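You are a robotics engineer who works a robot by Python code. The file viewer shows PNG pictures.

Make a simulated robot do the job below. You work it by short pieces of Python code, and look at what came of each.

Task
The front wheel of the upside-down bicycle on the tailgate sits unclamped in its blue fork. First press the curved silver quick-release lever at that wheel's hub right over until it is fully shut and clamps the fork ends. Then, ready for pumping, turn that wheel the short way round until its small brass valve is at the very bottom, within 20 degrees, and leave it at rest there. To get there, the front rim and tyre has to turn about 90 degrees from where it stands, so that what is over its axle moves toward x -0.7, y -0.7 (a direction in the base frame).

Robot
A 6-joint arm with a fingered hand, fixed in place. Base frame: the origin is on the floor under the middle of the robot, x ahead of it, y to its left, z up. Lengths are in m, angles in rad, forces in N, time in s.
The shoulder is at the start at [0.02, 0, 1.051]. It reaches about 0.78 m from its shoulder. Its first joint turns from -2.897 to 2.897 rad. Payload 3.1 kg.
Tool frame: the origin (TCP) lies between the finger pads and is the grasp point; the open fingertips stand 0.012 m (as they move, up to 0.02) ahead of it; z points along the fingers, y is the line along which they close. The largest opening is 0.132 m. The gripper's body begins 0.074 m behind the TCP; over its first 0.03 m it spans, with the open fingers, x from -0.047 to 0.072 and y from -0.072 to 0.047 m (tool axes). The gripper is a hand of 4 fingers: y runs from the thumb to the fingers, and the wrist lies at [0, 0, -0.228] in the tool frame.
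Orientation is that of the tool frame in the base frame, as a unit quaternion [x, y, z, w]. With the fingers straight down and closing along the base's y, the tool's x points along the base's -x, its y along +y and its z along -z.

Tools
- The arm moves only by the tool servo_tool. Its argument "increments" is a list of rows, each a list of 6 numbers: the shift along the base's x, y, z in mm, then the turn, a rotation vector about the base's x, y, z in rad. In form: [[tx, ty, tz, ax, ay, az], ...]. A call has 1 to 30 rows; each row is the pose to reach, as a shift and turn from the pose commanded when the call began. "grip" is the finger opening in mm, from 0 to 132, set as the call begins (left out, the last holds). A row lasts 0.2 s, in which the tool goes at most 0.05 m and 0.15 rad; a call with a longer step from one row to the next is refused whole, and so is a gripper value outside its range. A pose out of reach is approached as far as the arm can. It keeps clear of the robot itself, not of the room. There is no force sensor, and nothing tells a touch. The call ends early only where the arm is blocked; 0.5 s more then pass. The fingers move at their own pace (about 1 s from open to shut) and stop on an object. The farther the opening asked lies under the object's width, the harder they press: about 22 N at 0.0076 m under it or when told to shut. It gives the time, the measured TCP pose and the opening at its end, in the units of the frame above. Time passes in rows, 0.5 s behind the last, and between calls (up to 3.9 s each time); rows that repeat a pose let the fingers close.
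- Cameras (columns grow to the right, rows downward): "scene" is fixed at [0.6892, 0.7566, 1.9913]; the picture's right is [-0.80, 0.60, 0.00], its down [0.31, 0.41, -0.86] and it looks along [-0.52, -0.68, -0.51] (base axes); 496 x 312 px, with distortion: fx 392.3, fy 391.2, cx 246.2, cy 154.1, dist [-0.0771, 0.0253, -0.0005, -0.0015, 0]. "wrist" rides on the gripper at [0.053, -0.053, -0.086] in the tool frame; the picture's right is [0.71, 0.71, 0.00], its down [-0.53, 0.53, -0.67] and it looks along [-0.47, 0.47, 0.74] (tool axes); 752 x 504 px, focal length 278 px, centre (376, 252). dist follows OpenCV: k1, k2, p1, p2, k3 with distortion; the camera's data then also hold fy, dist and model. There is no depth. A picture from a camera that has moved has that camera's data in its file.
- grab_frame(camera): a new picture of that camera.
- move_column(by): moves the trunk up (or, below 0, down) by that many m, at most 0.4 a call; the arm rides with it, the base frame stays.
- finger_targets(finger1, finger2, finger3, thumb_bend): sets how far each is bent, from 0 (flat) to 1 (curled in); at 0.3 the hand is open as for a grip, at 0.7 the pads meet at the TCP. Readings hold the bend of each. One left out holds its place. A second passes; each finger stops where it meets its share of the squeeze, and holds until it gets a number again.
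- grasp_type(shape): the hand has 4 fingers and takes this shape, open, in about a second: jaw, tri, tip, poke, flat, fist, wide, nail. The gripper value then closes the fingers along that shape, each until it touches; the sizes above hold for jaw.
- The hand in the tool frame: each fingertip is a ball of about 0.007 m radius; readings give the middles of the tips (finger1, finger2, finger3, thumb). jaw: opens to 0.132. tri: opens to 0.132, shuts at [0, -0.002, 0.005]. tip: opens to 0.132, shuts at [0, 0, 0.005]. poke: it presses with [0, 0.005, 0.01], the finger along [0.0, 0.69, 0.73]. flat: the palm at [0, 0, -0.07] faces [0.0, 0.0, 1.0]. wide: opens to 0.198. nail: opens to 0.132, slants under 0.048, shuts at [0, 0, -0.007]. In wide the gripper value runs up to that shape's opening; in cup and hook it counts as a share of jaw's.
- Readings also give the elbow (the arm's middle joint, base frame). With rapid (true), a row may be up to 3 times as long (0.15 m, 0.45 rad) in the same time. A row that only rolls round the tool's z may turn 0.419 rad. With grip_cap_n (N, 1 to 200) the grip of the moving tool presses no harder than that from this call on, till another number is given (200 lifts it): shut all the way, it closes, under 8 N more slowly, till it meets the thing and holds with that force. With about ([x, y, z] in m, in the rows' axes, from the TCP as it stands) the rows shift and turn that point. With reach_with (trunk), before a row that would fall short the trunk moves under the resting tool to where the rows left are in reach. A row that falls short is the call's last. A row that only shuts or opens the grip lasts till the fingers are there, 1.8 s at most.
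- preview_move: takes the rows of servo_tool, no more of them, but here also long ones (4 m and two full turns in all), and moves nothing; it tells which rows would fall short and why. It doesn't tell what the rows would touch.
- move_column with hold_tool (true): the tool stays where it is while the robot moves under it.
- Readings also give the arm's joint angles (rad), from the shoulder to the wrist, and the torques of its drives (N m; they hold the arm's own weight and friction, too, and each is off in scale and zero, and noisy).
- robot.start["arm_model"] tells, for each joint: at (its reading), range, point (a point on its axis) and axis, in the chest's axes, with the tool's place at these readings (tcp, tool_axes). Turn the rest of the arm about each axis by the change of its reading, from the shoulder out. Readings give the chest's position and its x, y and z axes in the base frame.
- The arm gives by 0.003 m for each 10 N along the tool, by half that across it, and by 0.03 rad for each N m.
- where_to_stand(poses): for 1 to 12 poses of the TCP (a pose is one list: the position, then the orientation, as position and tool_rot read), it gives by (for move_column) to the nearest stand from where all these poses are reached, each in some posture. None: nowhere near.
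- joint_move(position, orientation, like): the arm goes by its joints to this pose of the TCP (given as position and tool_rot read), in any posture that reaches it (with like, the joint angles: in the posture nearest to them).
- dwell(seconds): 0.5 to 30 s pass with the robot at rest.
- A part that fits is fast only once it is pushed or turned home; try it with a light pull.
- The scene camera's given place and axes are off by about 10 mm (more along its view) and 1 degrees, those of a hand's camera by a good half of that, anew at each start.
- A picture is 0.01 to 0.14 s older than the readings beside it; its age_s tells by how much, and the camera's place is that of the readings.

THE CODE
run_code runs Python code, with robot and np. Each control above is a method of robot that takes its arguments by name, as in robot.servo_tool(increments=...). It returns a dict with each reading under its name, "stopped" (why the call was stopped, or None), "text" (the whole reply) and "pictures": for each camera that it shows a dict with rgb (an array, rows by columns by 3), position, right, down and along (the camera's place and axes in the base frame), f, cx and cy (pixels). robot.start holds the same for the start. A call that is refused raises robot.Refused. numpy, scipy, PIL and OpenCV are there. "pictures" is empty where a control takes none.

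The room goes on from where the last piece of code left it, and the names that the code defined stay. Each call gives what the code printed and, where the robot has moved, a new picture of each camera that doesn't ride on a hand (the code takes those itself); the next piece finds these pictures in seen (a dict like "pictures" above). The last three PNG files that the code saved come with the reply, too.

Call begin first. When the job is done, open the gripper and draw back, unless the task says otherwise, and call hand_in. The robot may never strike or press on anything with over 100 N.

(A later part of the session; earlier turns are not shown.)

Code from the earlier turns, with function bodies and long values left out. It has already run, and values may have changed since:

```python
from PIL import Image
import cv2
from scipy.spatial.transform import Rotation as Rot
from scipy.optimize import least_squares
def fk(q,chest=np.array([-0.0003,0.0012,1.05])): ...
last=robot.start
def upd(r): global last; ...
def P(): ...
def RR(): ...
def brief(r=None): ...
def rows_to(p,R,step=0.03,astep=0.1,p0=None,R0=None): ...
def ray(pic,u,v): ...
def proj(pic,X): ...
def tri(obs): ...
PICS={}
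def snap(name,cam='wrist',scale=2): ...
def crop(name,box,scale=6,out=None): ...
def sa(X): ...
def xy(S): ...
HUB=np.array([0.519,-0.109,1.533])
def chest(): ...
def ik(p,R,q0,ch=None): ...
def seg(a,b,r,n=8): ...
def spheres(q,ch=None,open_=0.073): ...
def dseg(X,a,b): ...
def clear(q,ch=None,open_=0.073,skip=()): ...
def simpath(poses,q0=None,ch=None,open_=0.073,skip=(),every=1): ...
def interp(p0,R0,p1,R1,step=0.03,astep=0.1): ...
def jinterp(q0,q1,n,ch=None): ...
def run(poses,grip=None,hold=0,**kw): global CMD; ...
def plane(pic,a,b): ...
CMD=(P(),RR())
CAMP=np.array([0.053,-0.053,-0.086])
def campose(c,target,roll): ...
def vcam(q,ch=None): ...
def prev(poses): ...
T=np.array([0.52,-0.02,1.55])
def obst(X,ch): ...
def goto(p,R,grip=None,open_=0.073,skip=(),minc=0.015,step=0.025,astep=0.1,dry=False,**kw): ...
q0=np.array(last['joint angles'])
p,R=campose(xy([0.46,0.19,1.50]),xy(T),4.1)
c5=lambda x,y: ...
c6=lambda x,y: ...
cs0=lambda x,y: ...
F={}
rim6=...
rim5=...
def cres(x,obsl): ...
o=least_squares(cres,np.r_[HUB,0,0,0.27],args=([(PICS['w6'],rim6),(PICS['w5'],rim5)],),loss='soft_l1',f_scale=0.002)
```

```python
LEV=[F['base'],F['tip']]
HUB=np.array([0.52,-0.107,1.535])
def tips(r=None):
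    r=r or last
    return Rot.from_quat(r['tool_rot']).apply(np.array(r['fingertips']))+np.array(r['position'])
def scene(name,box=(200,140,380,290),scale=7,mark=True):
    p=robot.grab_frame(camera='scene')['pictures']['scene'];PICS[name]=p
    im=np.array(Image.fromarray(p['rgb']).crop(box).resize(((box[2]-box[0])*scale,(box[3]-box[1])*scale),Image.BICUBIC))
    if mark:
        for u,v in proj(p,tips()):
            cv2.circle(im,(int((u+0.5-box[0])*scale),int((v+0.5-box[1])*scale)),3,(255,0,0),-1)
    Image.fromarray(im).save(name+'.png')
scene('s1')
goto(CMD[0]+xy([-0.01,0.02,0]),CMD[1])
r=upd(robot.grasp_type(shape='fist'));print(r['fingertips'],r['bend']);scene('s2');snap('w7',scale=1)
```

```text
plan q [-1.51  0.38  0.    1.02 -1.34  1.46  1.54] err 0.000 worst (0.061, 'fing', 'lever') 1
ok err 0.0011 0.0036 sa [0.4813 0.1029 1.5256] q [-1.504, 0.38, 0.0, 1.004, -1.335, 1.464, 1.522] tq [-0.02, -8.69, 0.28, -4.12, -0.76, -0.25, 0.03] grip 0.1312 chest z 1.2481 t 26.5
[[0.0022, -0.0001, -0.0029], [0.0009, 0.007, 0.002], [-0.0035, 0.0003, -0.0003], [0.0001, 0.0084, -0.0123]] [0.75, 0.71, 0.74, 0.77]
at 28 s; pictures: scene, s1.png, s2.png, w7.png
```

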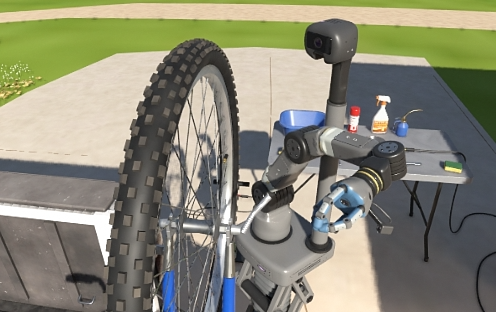

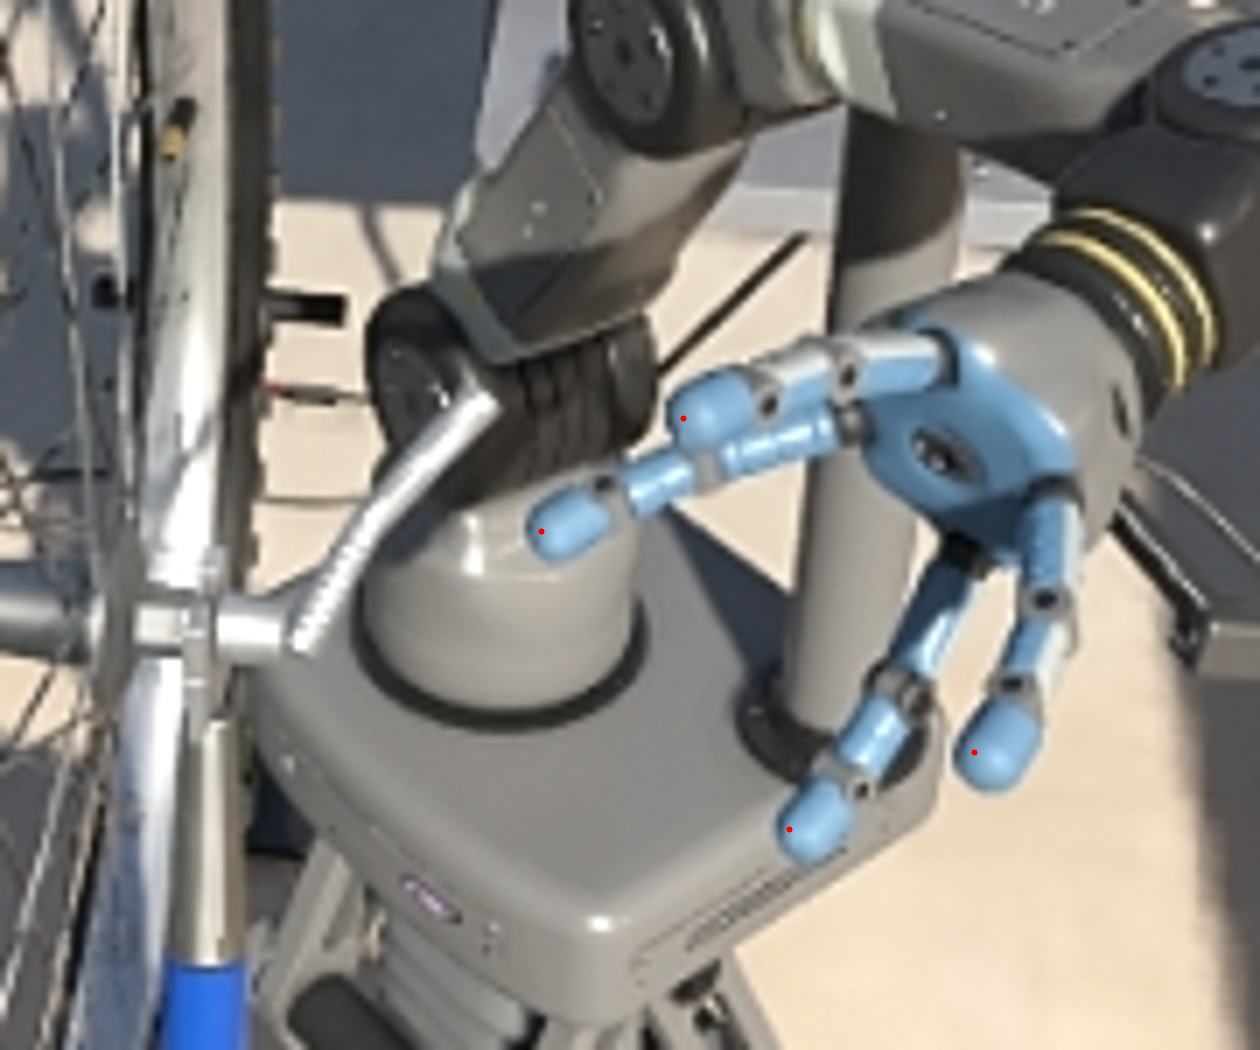

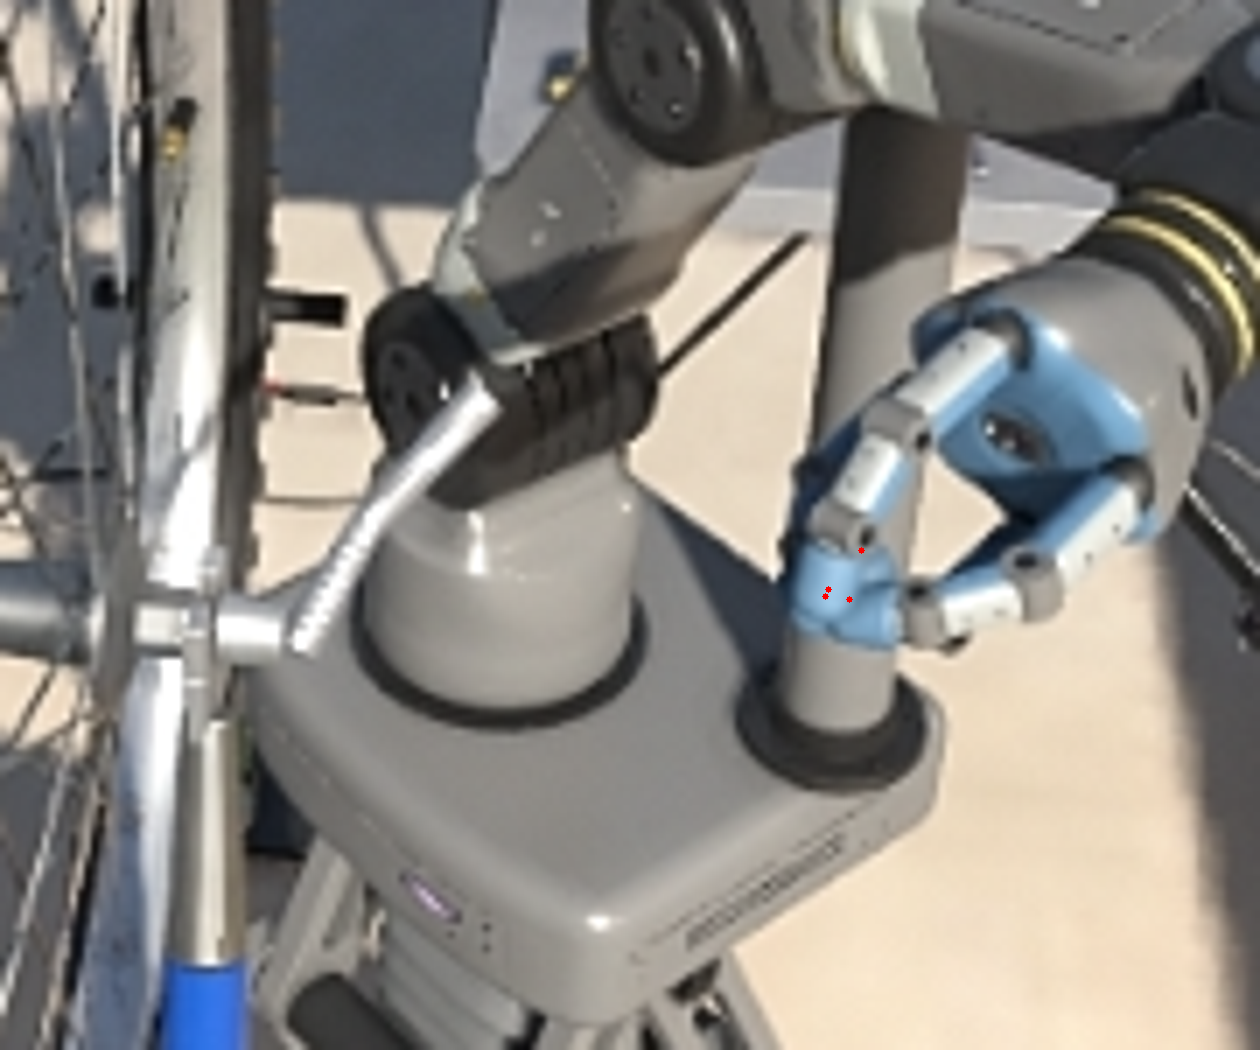

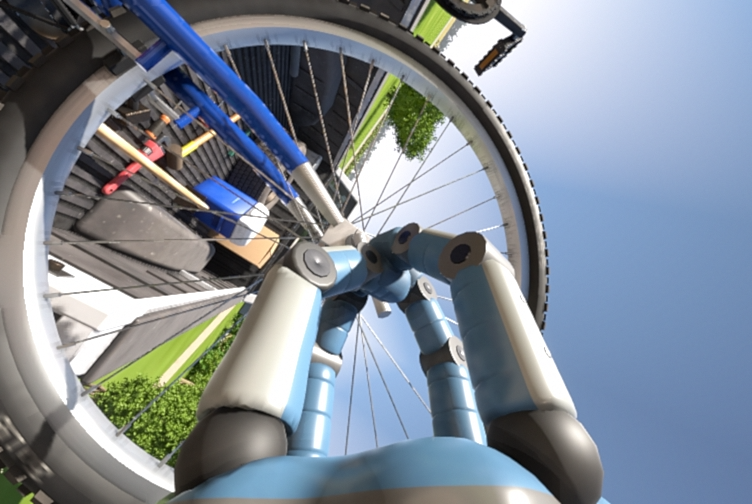

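```python
r=upd(robot.grasp_type(shape='poke'));print(r['fingertips'],r['bend']);scene('s3')
r=upd(robot.grasp_type(shape='jaw'));run([CMD]*6,grip=0);print(last['fingertips'],last['bend']);scene('s4');snap('w8',scale=1)
```

```text
[[0.0164, 0.0, -0.024], [-0.0001, 0.018, -0.0246], [-0.0171, 0.0001, -0.0259], [-0.0008, 0.0024, 0.004]] [0.76, 0.77, 0.77, 0.88]
ok err 0.0010 0.0036 sa [0.4815 0.103  1.5256] q [-1.504, 0.38, 0.0, 1.004, -1.335, 1.464, 1.522] tq [-0.04, -8.22, 0.16, -4.29, -0.66, -0.19, 0.02] grip 0.0192 chest z 1.2481 t 37.1
[[0.0064, -0.0001, 0.0077], [0.0001, 0.0097, 0.0077], [-0.0055, 0.0002, 0.0067], [0.0005, -0.0299, 0.0048]] [0.69, 0.67, 0.69, 0.56]
at 38 s; pictures: scene, s3.png, s4.png, w8.png
```

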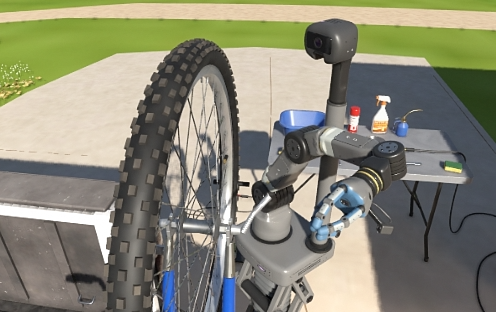

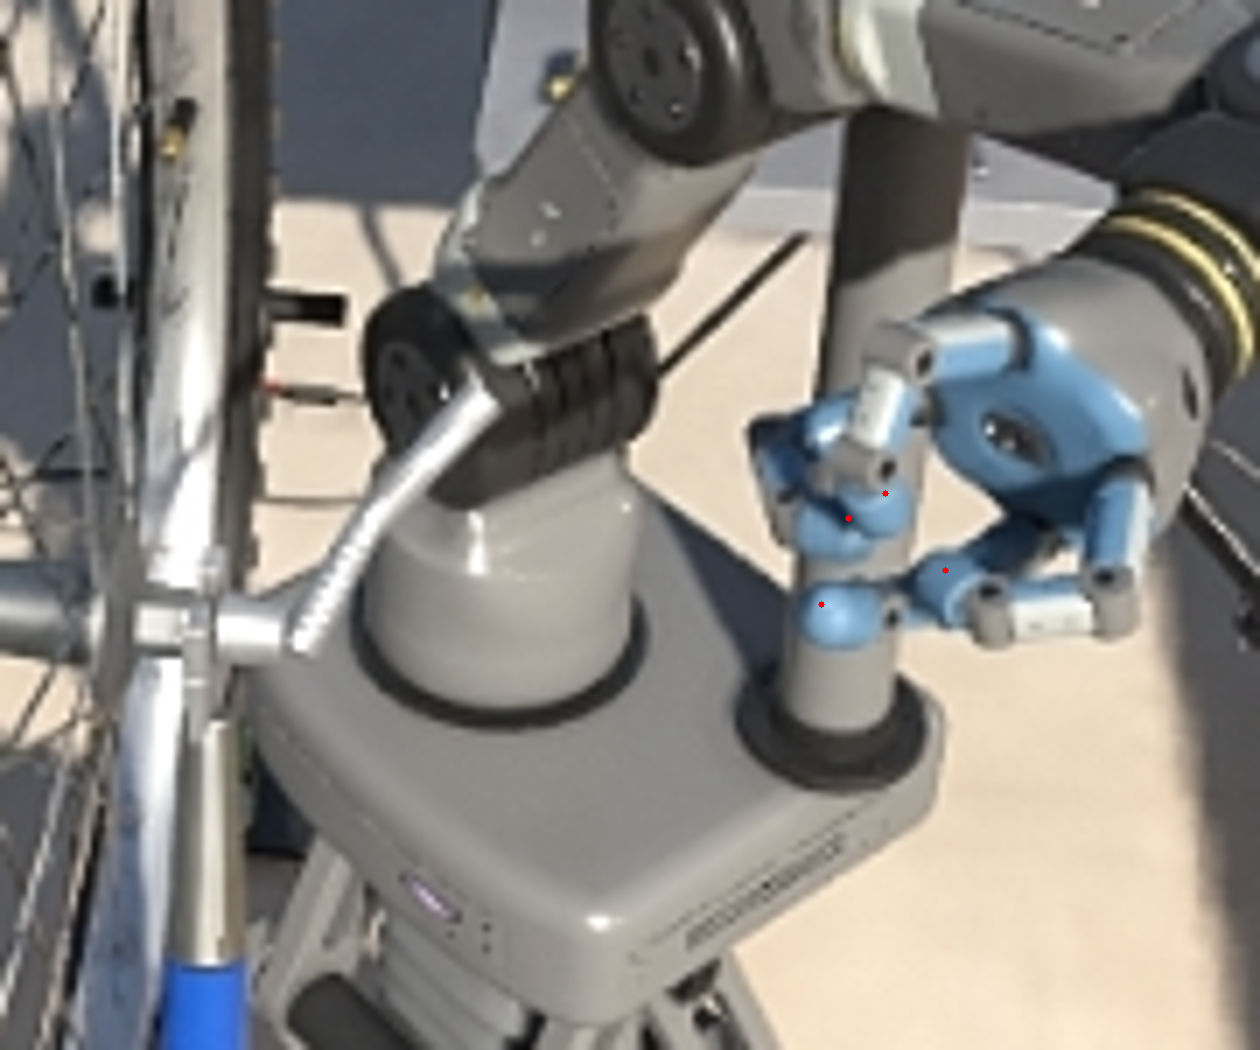

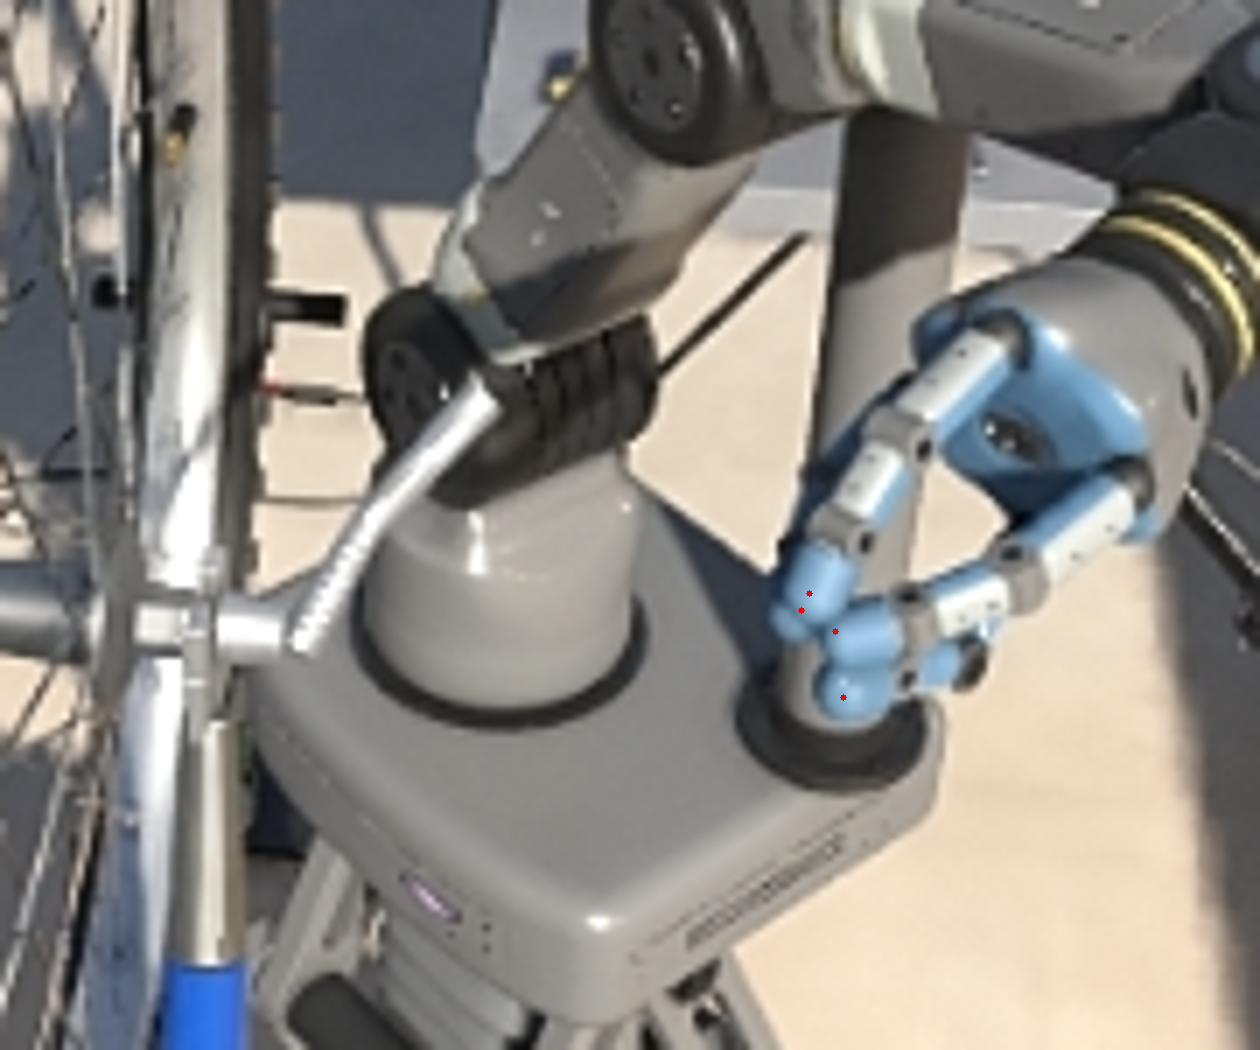

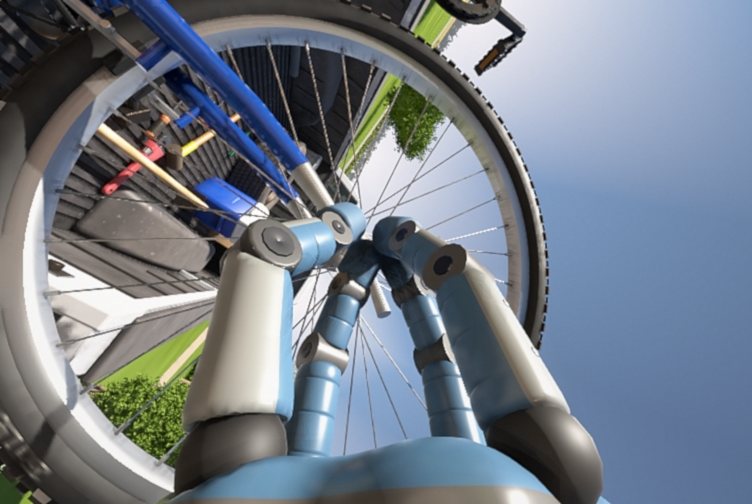

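```python
PIV=np.array([0.5205,-0.036,1.5395])
d=F['tip']-PIV; U=-np.array([d[0],0,d[2]]);U/=np.linalg.norm(U); A=np.array([0,1.,0]); N=np.cross(U,A)
LL=np.linalg.norm(d); phi0=np.degrees(np.arctan2(d@A,d@U)); print(U,N,LL,phi0)
def ldir(phi): return np.cos(np.radians(phi))*U+np.sin(np.radians(phi))*A
def ltan(phi): return np.sin(np.radians(phi))*U-np.cos(np.radians(phi))*A
def lpts(phi,n=17):
    t=np.linspace(0,1,n); return PIV+np.outer(t*LL,ldir(phi))-np.outer(0.0055*(1-np.abs(2*t-1)),ltan(phi))
def handR(dsa,ref,roll):
    """tool z along dsa; at roll 0 the tool's diagonal (x+y) lies along ref"""
    z=xy(dsa);z/=np.linalg.norm(z);g=xy(ref);g=g-z*(g@z);g/=np.linalg.norm(g);h=np.cross(z,g)
    x=(g-h)/np.sqrt(2);y=(g+h)/np.sqrt(2)
    return Rot.from_matrix(np.c_[x,y,z])*Rot.from_rotvec([0,0,roll])
def cluster(p,R,rho=0.010):
    out=[]
    for d in ([1,0],[0,1],[-1,0],[0,-1]):
        d=np.array(d);J=[np.r_[d*0.035,-0.074],np.r_[d*0.037,-0.034],np.r_[d*(rho+0.013),-0.009],np.r_[d*rho,0.006]]
        for a,b in zip(J[:-1],J[1:]): out+=list(np.linspace(a,b,8))
    return sa(R.apply(np.array(out))+p)
def simlever(poses,phi,off=np.zeros(3),rho=0.01):
    res=[]
    for p,R in poses:
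        C=cluster(p+xy(off),R,rho)
        for k in range(400):
            D=np.linalg.norm(C[:,None]-lpts(phi)[None],axis=2)
            if D.min()>0.013: break
            phi-=0.5
        res.append(phi)
    return np.array(res)
d1=np.array([0.88,-0.34,0.33]);d1/=np.linalg.norm(d1)
q0=np.array(last['joint angles'])
for roll in np.arange(0,6.28,0.785):
    R=handR(d1,N,roll); p=xy(PIV+0.062*ldir(phi0)-0.034*ltan(phi0)+0.008*d1)
    q,e=ik(p,R,q0);print(round(roll,2),sa(p),q.round(2),round(e,3),sa(p+R.apply(CAMP)),clear(q,None,0.01,('mast',))[:3])
```

```text
[ 0.7567 -0.     -0.6538] [ 0.6538 -0.      0.7567] 0.0774836249824714 146.2678091873213
0.0 [ 0.4742 -0.0326  1.5882] [-1.   -0.15  0.    1.89 -2.29  0.77  2.59] 0.0 [0.4327 0.0565 1.5303] [(-0.002, 'fing', 'lever'), (0.014, 'fing', 'spokes'), (0.038, 'fing', 'fork')]
0.78 [ 0.4742 -0.0326  1.5882] [-1.06 -0.15  0.    1.77 -1.97  0.72  3.  ] 0.028 [0.4158 0.0654 1.5843] [(-0.009, 'fing', 'lever'), (0.029, 'fing', 'spokes'), (0.045, 'wrist', 'lever')]
1.57 [ 0.4742 -0.0326  1.5882] [-0.87 -0.21  0.    1.61 -1.2   0.33  3.  ] 0.071 [0.3888 0.034  1.6241] [(0.0, 'fing', 'spokes'), (0.025, 'fing', 'lever'), (0.026, 'wrist', 'spokes')]
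2.36 [ 0.4742 -0.0326  1.5882] [-1.   -0.15  0.    1.89  0.85 -0.77  1.81] 0.0 [ 0.3675 -0.0192  1.6262] [(-0.004, 'fing', 'lever'), (0.021, 'fing', 'spokes'), (0.037, 'fing', 'fork')]
3.14 [ 0.4742 -0.0326  1.5882] [-1.   -0.15  0.    1.89 -2.29  0.77 -0.55] 0.0 [ 0.3643 -0.0631  1.5894] [(-0.002, 'fing', 'lever'), (0.003, 'cam', 'spokes'), (0.014, 'fing', 'spokes')]
3.92 [ 0.4742 -0.0326  1.5882] [-1.   -0.15  0.    1.89 -2.29  0.77  0.24] 0.0 [ 0.3811 -0.072   1.5354] [(-0.009, 'cam', 'spokes'), (-0.004, 'fing', 'lever'), (0.021, 'fing', 'spokes')]
4.71 [ 0.4742 -0.0326  1.5882] [-1.   -0.15  0.    1.89 -2.29  0.77  1.02] 0.0 [ 0.4081 -0.0407  1.4956] [(-0.002, 'fing', 'lever'), (0.014, 'fing', 'spokes'), (0.02, 'cam', 'spokes')]
5.5 [ 0.4742 -0.0326  1.5882] [-1.   -0.15  0.    1.89 -2.29  0.77  1.81] 0.0 [0.4295 0.0124 1.4934] [(-0.004, 'fing', 'lever'), (0.021, 'fing', 'spokes'), (0.037, 'fing', 'fork')]
at 38 s; pictures: none, as the robot has not moved
```

```python
FD=[np.array([1.,0,0]),np.array([0,1.,0]),np.array([-1.,0,0]),np.array([0,-1.,0])]
def fingerR(dsa,rad,k):
    z=xy(dsa);z/=np.linalg.norm(z);g=xy(rad);g=g-z*(g@z);g/=np.linalg.norm(g)
    return Rot.align_vectors([z,g],[[0,0,1],FD[k]])[0]
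def hand1(p,R,k):
    ext=[];oth=[]
    for i,d in enumerate(FD):
        Z=np.array([0,0,1.])
        J=[d*0.035-0.074*Z,d*0.056-0.04*Z,d*0.069-0.013*Z,d*0.073+0.005*Z] if i==k else [d*0.035-0.074*Z,d*0.037-0.034*Z,d*0.022-0.009*Z,d*0.005+0.004*Z]
        for a,b in zip(J[:-1],J[1:]): (ext if i==k else oth).extend(np.linspace(a,b,8))
    return sa(R.apply(np.array(ext))+p),sa(R.apply(np.array(oth))+p)
def mind(S,r,skip=('lever','mast')):
    return sorted((round(float(v.min()-r),3),k) for k,v in obst(xy(S),chest()).items() if k not in skip)[0]
def pose1(phi,R,k,gap=0.014,rc=0.06):
    c=PIV+rc*ldir(phi)-(gap+0.002)*ltan(phi)
    return xy(c)-R.apply(FD[k]*0.069+[0,0,-0.012])
d1=np.array([0.84,-0.36,0.4])
for k in range(4):
    R=fingerR(d1,[-0.45,-0.25,0.87],k)
    q=q0
    for phi,gap in ((phi0,0.026),(120,0.014),(90,0.014),(75,0.014)):
        p=pose1(phi,R,k,gap);q,e=ik(p,R,q);E,O=hand1(p,R,k)
        print(k,round(phi),sa(p),q.round(2),round(e,3),clear(q,None,0.01,('mast','fing'))[0],mind(E,0.008),mind(O,0.009),'lev',np.linalg.norm(E[:,None]-lpts(phi)[None],axis=2).min().round(3),np.linalg.norm(O[:,None]-lpts(phi)[None],axis=2).min().round(3))
f=sa(R.apply(FD[3]*0.017+[0,0,0.045]));f/=np.linalg.norm(f);print(f,f@N,f@ltan(phi0),f@ltan(90))
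```

```text
0 146 [ 0.5153 -0.0147  1.5293] [-0.85 -0.08  0.    1.58 -1.14  0.26  3.  ] 0.111 (0.012, 'wrist', 'lever') (0.04, 'spokes') (0.004, 'fork') lev 0.024 0.019
0 120 [0.5317 0.0192 1.5151] [-0.99  0.03  0.    1.46 -1.18  0.43  3.  ] 0.12 (-0.008, 'wrist', 'lever') (0.049, 'fork') (0.031, 'fork') lev 0.014 0.05
0 90 [0.5527 0.0353 1.4969] [-1.05  0.17  0.    1.32 -1.2   0.52  3.  ] 0.126 (-0.005, 'wrist', 'lever') (0.051, 'fork') (0.043, 'fork') lev 0.013 0.051
0 75 [0.5649 0.0374 1.4864] [-1.05  0.24  0.    1.25 -1.2   0.55  3.  ] 0.128 (0.002, 'wrist', 'lever') (0.052, 'fork') (0.045, 'fork') lev 0.013 0.048
1 146 [ 0.5153 -0.0147  1.5293] [-1.04  0.09  0.    1.91 -2.44  1.05  2.86] 0.0 (0.055, 'wrist', 'lever') (0.04, 'spokes') (0.004, 'fork') lev 0.024 0.019
1 120 [0.5317 0.0192 1.5151] [-1.12  0.2   0.    1.83 -2.39  1.12  2.82] 0.0 (0.071, 'fore', 'tyre') (0.049, 'fork') (0.031, 'fork') lev 0.014 0.05
1 90 [0.5527 0.0353 1.4969] [-1.14  0.3   0.    1.75 -2.38  1.16  2.82] 0.0 (0.075, 'fore', 'tyre') (0.051, 'fork') (0.043, 'fork') lev 0.013 0.051
1 75 [0.5649 0.0374 1.4864] [-1.14  0.36  0.    1.71 -2.39  1.17  2.84] 0.0 (0.072, 'upper', 'tyre') (0.052, 'fork') (0.045, 'fork') lev 0.013 0.048
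2 146 [ 0.5153 -0.0147  1.5293] [-1.04  0.09  0.    1.91 -2.44  1.05  1.29] 0.0 (0.04, 'cam', 'fork') (0.04, 'spokes') (0.004, 'fork') lev 0.024 0.019
2 120 [0.5317 0.0192 1.5151] [-1.12  0.2   0.    1.83 -2.39  1.12  1.25] 0.0 (0.048, 'cam', 'fork') (0.049, 'fork') (0.031, 'fork') lev 0.014 0.05
2 90 [0.5527 0.0353 1.4969] [-1.14  0.3   0.    1.75 -2.38  1.16  1.25] 0.0 (0.051, 'cam', 'fork') (0.051, 'fork') (0.043, 'fork') lev 0.013 0.051
2 75 [0.5649 0.0374 1.4864] [-1.14  0.36  0.    1.71 -2.39  1.17  1.27] 0.0 (0.048, 'cam', 'fork') (0.052, 'fork') (0.045, 'fork') lev 0.013 0.048
3 146 [ 0.5153 -0.0147  1.5293] [-1.04  0.09  0.    1.91 -2.44  1.05 -0.28] 0.0 (0.017, 'cam', 'spokes') (0.04, 'spokes') (0.004, 'fork') lev 0.024 0.019
3 120 [0.5317 0.0192 1.5151] [-1.12  0.2   0.    1.83 -2.39  1.12 -0.32] 0.0 (0.049, 'cam', 'spokes') (0.049, 'fork') (0.031, 'fork') lev 0.014 0.05
3 90 [0.5527 0.0353 1.4969] [-1.14  0.3   0.    1.75 -2.38  1.16 -0.32] 0.0 (0.061, 'cam', 'fork') (0.051, 'fork') (0.043, 'fork') lev 0.013 0.051
3 75 [0.5649 0.0374 1.4864] [-1.14  0.36  0.    1.71 -2.39  1.17 -0.3 ] 0.0 (0.054, 'cam', 'fork') (0.052, 'fork') (0.045, 'fork') lev 0.013 0.048
[ 0.6124 -0.4175  0.6713] 0.9083310462910308 -0.3336480472741138 0.02447608565664056
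at 38 s; pictures: none, as the robot has not moved
```

```python
res=[];k=1
for az in (0.2,0.35,0.5):
 for el in (0.2,0.35,0.5,0.65,0.8):
  for ra in (-0.2,-0.5,-0.8,-1.2):
    d1=np.array([np.cos(el)*np.cos(az),-np.cos(el)*np.sin(az),np.sin(el)])
    R=fingerR(d1,[-0.45,ra,0.87],k)
    f=sa(R.apply(FD[k]*0.017+[0,0,0.045]));f/=np.linalg.norm(f)
    m=9
    for phi,gap in ((phi0,0.026),(120,0.014),(90,0.014)):
        p=pose1(phi,R,k,gap,0.064);E,O=hand1(p,R,k)
        m=min(m,mind(E,0.008)[0],mind(O,0.009)[0],np.linalg.norm(O[:,None]-lpts(phi)[None],axis=2).min()-0.014)
    res.append((round(m,3),az,el,ra,round(f@N,2),round(f@ltan(phi0),2),round(f@ldir(phi0),2)))
for x in sorted(res)[::-1][:25]:print(x)
```

```text
(np.float64(0.03), 0.35, 0.2, -1.2, np.float64(0.76), np.float64(-0.31), np.float64(-0.57))
(np.float64(0.03), 0.2, 0.35, -1.2, np.float64(0.87), np.float64(-0.25), np.float64(-0.43))
(np.float64(0.029), 0.2, 0.8, -1.2, np.float64(0.9), np.float64(-0.43), np.float64(-0.07))
(np.float64(0.029), 0.2, 0.5, -1.2, np.float64(0.9), np.float64(-0.31), np.float64(-0.31))
(np.float64(0.029), 0.2, 0.2, -0.8, np.float64(0.85), np.float64(-0.16), np.float64(-0.5))
(np.float64(0.029), 0.2, 0.2, -1.2, np.float64(0.82), np.float64(-0.18), np.float64(-0.55))
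(np.float64(0.028), 0.35, 0.35, -1.2, np.float64(0.81), np.float64(-0.37), np.float64(-0.45))
(np.float64(0.028), 0.2, 0.65, -1.2, np.float64(0.91), np.float64(-0.37), np.float64(-0.19))
(np.float64(0.027), 0.35, 0.8, -1.2, np.float64(0.85), np.float64(-0.52), np.float64(-0.1))
(np.float64(0.027), 0.35, 0.65, -1.2, np.float64(0.86), np.float64(-0.47), np.float64(-0.22))
(np.float64(0.027), 0.35, 0.5, -1.2, np.float64(0.84), np.float64(-0.42), np.float64(-0.34))
(np.float64(0.026), 0.5, 0.8, -1.2, np.float64(0.79), np.float64(-0.6), np.float64(-0.11))
(np.float64(0.026), 0.5, 0.2, -1.2, np.float64(0.69), np.float64(-0.44), np.float64(-0.57))
(np.float64(0.026), 0.35, 0.2, -0.8, np.float64(0.8), np.float64(-0.29), np.float64(-0.52))
(np.float64(0.026), 0.2, 0.35, -0.8, np.float64(0.9), np.float64(-0.23), np.float64(-0.37))
(np.float64(0.025), 0.5, 0.35, -1.2, np.float64(0.74), np.float64(-0.49), np.float64(-0.46))
(np.float64(0.024), 0.5, 0.65, -1.2, np.float64(0.79), np.float64(-0.57), np.float64(-0.22))
(np.float64(0.024), 0.5, 0.5, -1.2, np.float64(0.78), np.float64(-0.53), np.float64(-0.34))
(np.float64(0.024), 0.2, 0.2, -0.5, np.float64(0.89), np.float64(-0.13), np.float64(-0.44))
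(np.float64(0.022), 0.5, 0.2, -0.8, np.float64(0.74), np.float64(-0.42), np.float64(-0.53))
(np.float64(0.022), 0.35, 0.35, -0.8, np.float64(0.85), np.float64(-0.35), np.float64(-0.4))
(np.float64(0.022), 0.2, 0.5, -0.8, np.float64(0.92), np.float64(-0.29), np.float64(-0.25))
(np.float64(0.021), 0.35, 0.2, -0.5, np.float64(0.84), np.float64(-0.26), np.float64(-0.48))
(np.float64(0.02), 0.2, 0.65, -0.8, np.float64(0.93), np.float64(-0.36), np.float64(-0.12))
(np.float64(0.019), 0.35, 0.5, -0.8, np.float64(0.87), np.float64(-0.4), np.float64(-0.27))
at 38 s; pictures: none, as the robot has not moved
```

```python
az,el=0.25,0.45
d1=np.array([np.cos(el)*np.cos(az),-np.cos(el)*np.sin(az),np.sin(el)])
for k in (0,1,2,3):
    R=fingerR(d1,[-0.45,-1.2,0.87],k)
    ps=pose1(phi0,R,k,0.026,0.064)
    W2=ps+xy([-0.06,0.005,0]);W1=W2+xy([0.0,0.07,-0.01])
    poses=interp(*CMD,W1,R,0.02)+interp(W1,R,W2,R,0.02)+interp(W2,R,ps,R,0.02)+[(pose1(f_,R,k,0.014,0.064),R) for f_ in (146,130,110,90,80)]
    q=q0;print('k',k,len(poses))
    for i,(p,R_) in enumerate(poses):
        q,e=ik(p,R_,q);E,O=hand1(p,R_,k)
        if k in(1,2) and (i%3==0 or i>len(poses)-10): print(sa(p),q.round(2),round(e,3),clear(q,None,0.01,('mast','fing'))[0],mind(E,0.008),mind(O,0.009),'lev',np.linalg.norm(E[:,None]-lpts(phi0)[None],axis=2).min().round(3),np.linalg.norm(O[:,None]-lpts(phi0)[None],axis=2).min().round(3))
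    print(q.round(2),e)
```

```text
k 0 39
[-1.18  0.3   0.    1.72  0.65 -1.09  1.9 ] 6.523743835886583e-10
k 1 25
[0.479  0.103  1.5263] [-1.51  0.3   0.    1.16 -1.37  1.39  1.67] 0.0 (0.116, 'upper', 'tyre') (0.126, 'fork') (0.131, 'fork') lev 0.073 0.104
[0.4709 0.1022 1.5315] [-1.5   0.12  0.    1.49 -1.55  1.21  2.08] 0.0 (0.114, 'upper', 'tyre') (0.126, 'fork') (0.133, 'fork') lev 0.065 0.103
[0.4628 0.1015 1.5367] [-1.48  0.01  0.    1.75 -1.82  1.11  2.52] 0.0 (0.116, 'fore', 'tyre') (0.125, 'fork') (0.134, 'fork') lev 0.061 0.101
[0.4546 0.1007 1.5419] [-1.43 -0.04  0.    1.93 -2.13  1.12  2.99] 0.0 (0.112, 'fore', 'tyre') (0.124, 'fork') (0.135, 'fork') lev 0.061 0.099
[0.4492 0.0827 1.5479] [-1.42 -0.09  0.    1.93 -2.12  1.09  3.  ] 0.034 (0.11, 'fore', 'tyre') (0.105, 'spokes') (0.12, 'fork') lev 0.054 0.082
[0.4492 0.0302 1.5554] [-1.27 -0.2   0.    1.97 -2.12  0.94  3.  ] 0.041 (0.096, 'wrist', 'lever') (0.053, 'spokes') (0.078, 'fork') lev 0.061 0.038
[0.4642 0.029  1.5554] [-1.25 -0.14  0.    1.92 -2.12  0.92  3.  ] 0.043 (0.082, 'wrist', 'lever') (0.05, 'spokes') (0.067, 'fork') lev 0.05 0.032
[0.4792 0.0277 1.5554] [-1.22 -0.09  0.    1.86 -2.12  0.89  3.  ] 0.044 (0.069, 'wrist', 'lever') (0.047, 'spokes') (0.057, 'fork') lev 0.042 0.032
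[0.4942 0.0265 1.5554] [-1.2  -0.04  0.    1.8  -2.12  0.87  3.  ] 0.046 (0.056, 'wrist', 'lever') (0.045, 'spokes') (0.049, 'fork') lev 0.034 0.038
[0.5092 0.0252 1.5554] [-1.18  0.01  0.    1.73 -2.12  0.85  3.  ] 0.047 (0.044, 'wrist', 'lever') (0.042, 'spokes') (0.044, 'fork') lev 0.024 0.043
[0.5143 0.0355 1.5509] [-1.2   0.05  0.    1.71 -2.12  0.88  3.  ] 0.046 (0.049, 'wrist', 'lever') (0.048, 'fork') (0.053, 'fork') lev 0.013 0.055
[0.5209 0.0517 1.5453] [-1.23  0.1   0.    1.68 -2.12  0.92  3.  ] 0.045 (0.06, 'wrist', 'lever') (0.05, 'fork') (0.068, 'fork') lev 0.004 0.073
[0.5333 0.0676 1.5345] [-1.26  0.18  0.    1.62 -2.12  0.95  3.  ] 0.046 (0.073, 'wrist', 'lever') (0.053, 'fork') (0.082, 'fork') lev 0.027 0.094
[0.5492 0.077  1.5209] [-1.27  0.26  0.    1.55 -2.12  0.97  3.  ] 0.048 (0.084, 'wrist', 'lever') (0.055, 'fork') (0.09, 'fork') lev 0.047 0.111
[0.5578 0.0788 1.5134] [-1.26  0.3   0.    1.52 -2.11  0.98  3.  ] 0.05 (0.088, 'upper', 'tyre') (0.055, 'fork') (0.092, 'fork') lev 0.055 0.118
[-1.26  0.3   0.    1.52 -2.11  0.98  3.  ] 0.04984416650893229
k 2 24
[0.4788 0.1029 1.5265] [-1.51  0.33  0.    1.14 -1.42  1.43  1.56] 0.0 (0.118, 'upper', 'tyre') (0.106, 'fork') (0.133, 'fork') lev 0.082 0.103
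[0.4699 0.1021 1.5322] [-1.52  0.2   0.    1.47 -1.66  1.35  1.63] 0.0 (0.115, 'upper', 'tyre') (0.104, 'fork') (0.135, 'fork') lev 0.067 0.103
[0.461  0.1013 1.5378] [-1.5   0.1   0.    1.74 -1.93  1.28  1.67] 0.0 (0.115, 'upper', 'tyre') (0.108, 'fork') (0.136, 'fork') lev 0.059 0.102
[0.4522 0.1005 1.5435] [-1.43  0.    0.    1.95 -2.22  1.22  1.71] 0.0 (0.111, 'fore', 'tyre') (0.119, 'fork') (0.137, 'fork') lev 0.06 0.099
[0.4492 0.0652 1.5504] [-1.28 -0.1   0.    2.07 -2.39  1.12  1.78] 0.0 (0.097, 'fore', 'tyre') (0.088, 'spokes') (0.105, 'fork') lev 0.051 0.066
[0.4642 0.029  1.5554] [-1.14 -0.11  0.    2.06 -2.5   1.02  1.89] 0.0 (0.079, 'fore', 'tyre') (0.05, 'spokes') (0.067, 'fork') lev 0.05 0.032
[0.4792 0.0277 1.5554] [-1.11 -0.06  0.    2.01 -2.52  1.    1.91] 0.0 (0.071, 'wrist', 'lever') (0.047, 'spokes') (0.057, 'fork') lev 0.042 0.032
[0.4942 0.0265 1.5554] [-1.09 -0.01  0.    1.96 -2.53  0.99  1.92] 0.0 (0.06, 'wrist', 'lever') (0.045, 'spokes') (0.049, 'fork') lev 0.034 0.038
[0.5092 0.0252 1.5554] [-1.08  0.04  0.    1.9  -2.55  0.97  1.94] 0.0 (0.05, 'wrist', 'lever') (0.042, 'spokes') (0.044, 'fork') lev 0.024 0.043
[0.5143 0.0355 1.5509] [-1.1   0.07  0.    1.88 -2.53  0.99  1.92] 0.0 (0.055, 'wrist', 'lever') (0.048, 'fork') (0.053, 'fork') lev 0.013 0.055
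[0.5209 0.0517 1.5453] [-1.14  0.12  0.    1.85 -2.5   1.03  1.89] 0.0 (0.065, 'wrist', 'lever') (0.05, 'fork') (0.068, 'fork') lev 0.004 0.073
[0.5333 0.0676 1.5345] [-1.17  0.19  0.    1.8  -2.48  1.06  1.88] 0.0 (0.078, 'wrist', 'lever') (0.053, 'fork') (0.082, 'fork') lev 0.027 0.094
[0.5492 0.077  1.5209] [-1.18  0.26  0.    1.74 -2.48  1.08  1.89] 0.0 (0.081, 'fore', 'tyre') (0.055, 'fork') (0.09, 'fork') lev 0.047 0.111
[0.5578 0.0788 1.5134] [-1.18  0.3   0.    1.72 -2.49  1.09  1.9 ] 0.0 (0.078, 'upper', 'tyre') (0.055, 'fork') (0.092, 'fork') lev 0.055 0.118
[-1.18  0.3   0.    1.72 -2.49  1.09  1.9 ] 9.191552218578196e-10
k 3 37
[-1.18  0.3   0.    1.72 -2.49  1.09  0.33] 9.195587392200585e-10
at 38 s; pictures: none, as the robot has not moved
```

```python
k=2;R1=fingerR(d1,[-0.45,-1.2,0.87],k)
ps=pose1(phi0,R1,k,0.026,0.064)
W2=ps+xy([-0.06,0.005,0]);W1=W2+xy([0.0,0.07,-0.01])
r=upd(robot.finger_targets(finger1=0.67,finger2=0.67,finger3=0.3,thumb_bend=0.67));print(r['fingertips'],r['bend'])
run(interp(*CMD,W1,R1,0.02));print(last['fingertips'],last['bend'])
scene('s5');snap('w9')
```

```text
[[0.0121, -0.0005, 0.0048], [-0.0005, 0.0128, 0.0044], [-0.0451, -0.0002, 0.0133], [0.0, -0.0115, 0.0058]] [0.67, 0.67, 0.45, 0.67]
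ok err 0.0017 0.0063 sa [0.4494 0.101  1.5469] q [-1.393, -0.033, 0.0, 2.011, -2.323, 1.192, 1.71] tq [-0.59, -4.78, 0.32, -5.06, -0.39, 0.48, -0.07] grip 0.0017 chest z 1.2487 t 41.8
[[0.0121, -0.0005, 0.0048], [-0.0005, 0.0128, 0.0044], [-0.0727, 0.0003, 0.005], [0.0, -0.0115, 0.0058]] [0.67, 0.67, 0.3, 0.67]
at 42 s; pictures: scene, s5.png, w9.png
```

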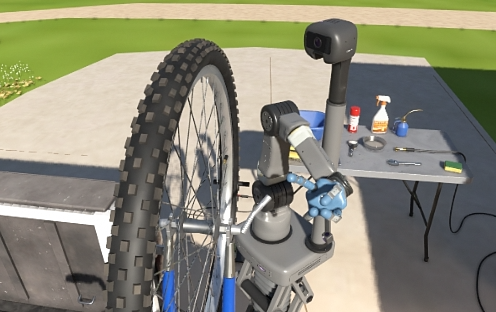

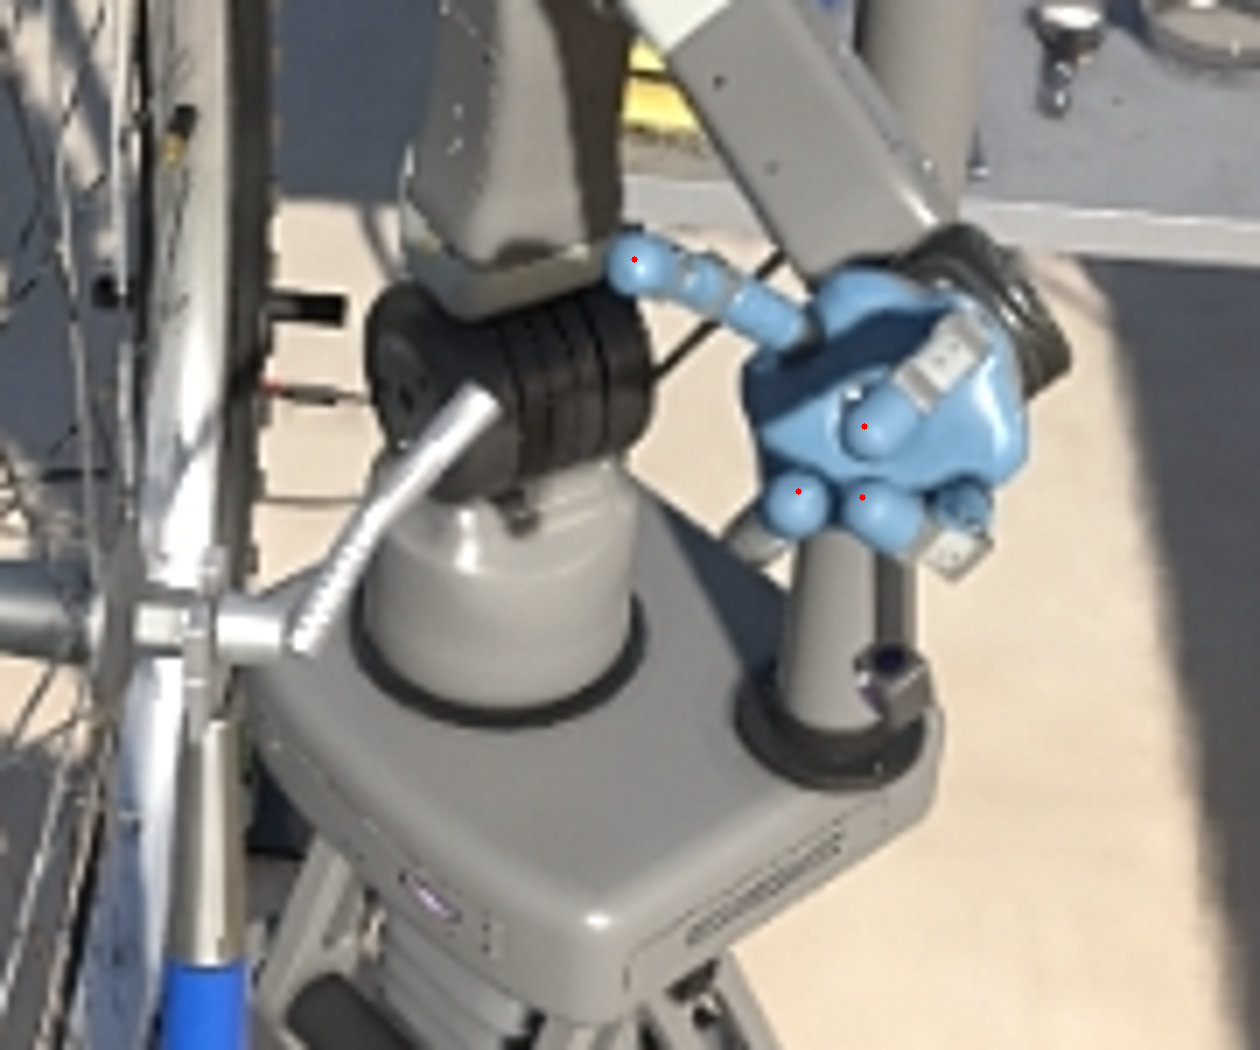

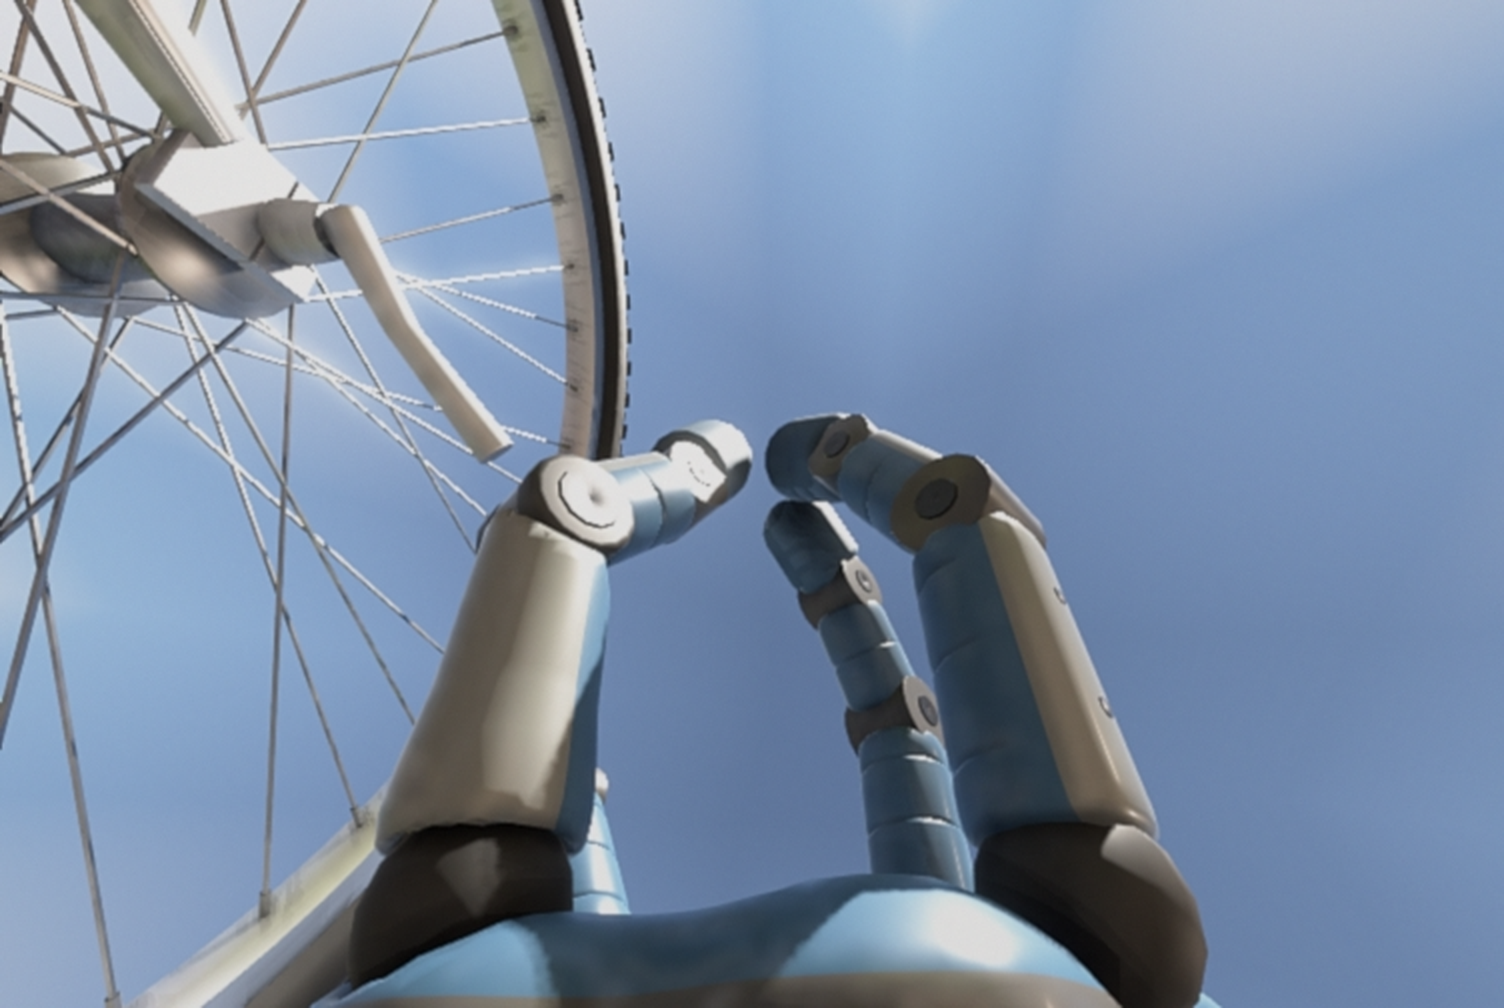

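```python
c9=lambda x,y:(PICS['w9'],x/2-0.25,y/2-0.25)
for nm,obs in {'tip':[c5(806,774),c6(686,1054),c9(496,452)],'base':[c5(572,380),c6(492,428),c9(343,212)],'plate corner':[c5(268,385),c6(198,462),c9(153,184)]}.items():
    X,e=tri(obs);print(nm,sa(X),e)
run(interp(*CMD,W2,R1,0.015));scene('s6')
```

```text
tip [0.4711 0.0079 1.5815] [array([-0.3, -0.2]), array([0.5, 1.3]), array([-0.3, -1.1])]
base [ 0.5239 -0.033   1.5387] [array([-0.5, -0.6]), array([1.1, 0.9]), array([-0.8, -0.7])]
plate corner [ 0.5044 -0.0535  1.513 ] [array([-0.5, -0.7]), array([1. , 0.5]), array([-0.9, -0.1])]
ok err 0.0024 0.0037 sa [0.4498 0.0293 1.5575] q [-1.164, -0.162, 0.0, 2.103, -2.475, 1.021, 1.859] tq [-0.61, -4.12, 0.3, -4.9, -0.31, 0.57, -0.07] grip 0.0017 chest z 1.2487 t 43.2
at 43 s; pictures: scene, s6.png
```

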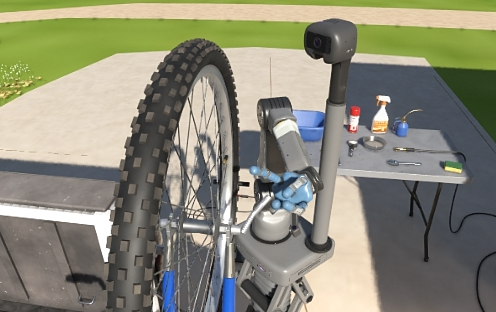

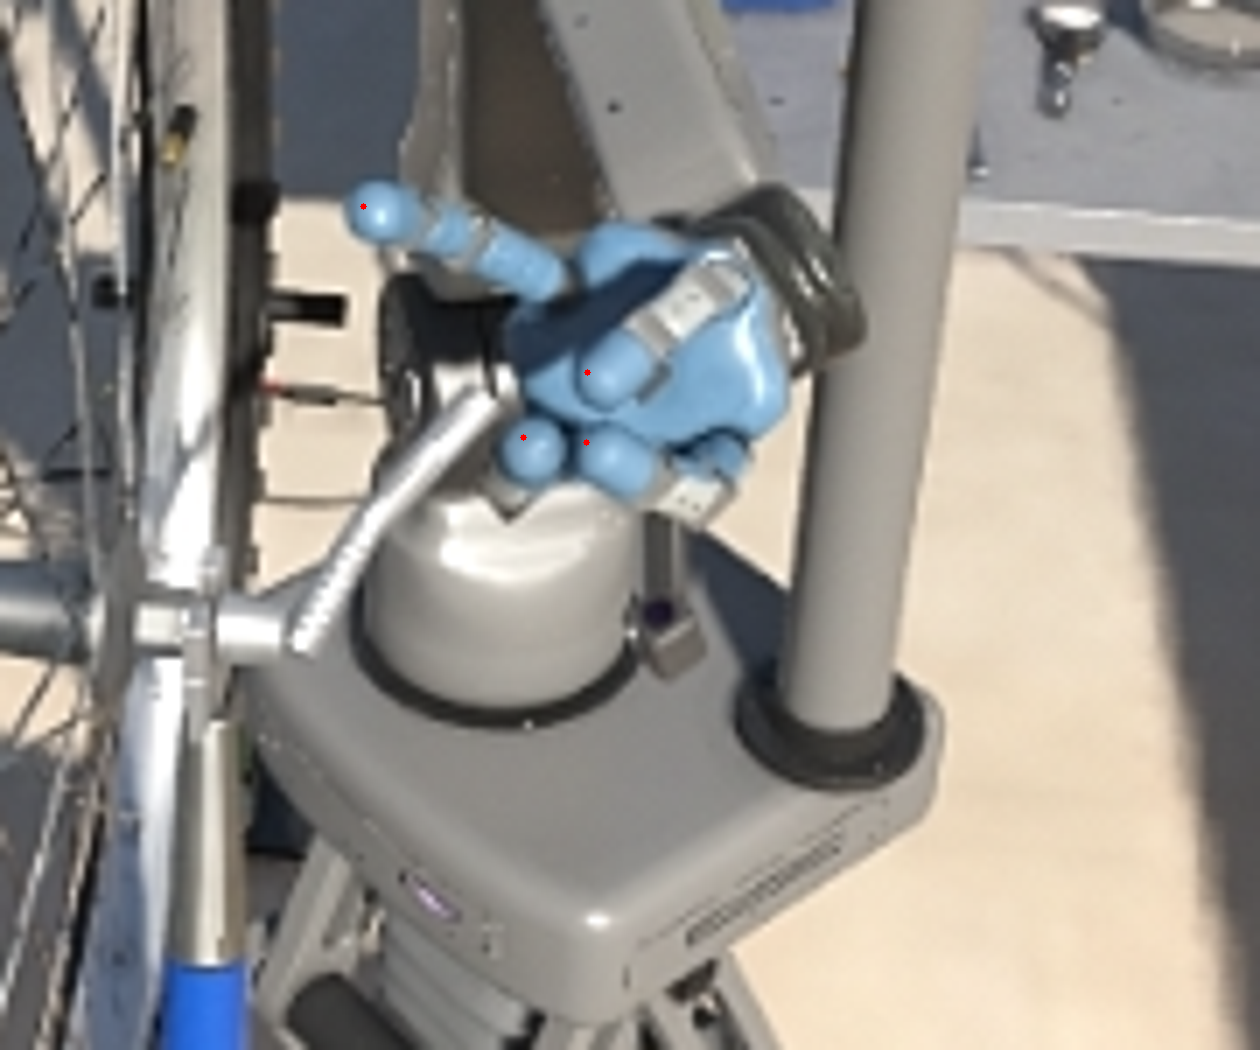

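```python
run(interp(*CMD,ps,R1,0.01));scene('s7');snap('w10')
```

```text
ok err 0.0020 0.0037 sa [0.5105 0.0243 1.5566] q [-1.075, 0.037, 0.0, 1.894, -2.545, 0.965, 1.93] tq [-0.12, -6.4, 0.16, -4.69, -0.3, 0.56, -0.04] grip 0.0017 chest z 1.2487 t 45.2
at 45 s; pictures: scene, s7.png, w10.png
```

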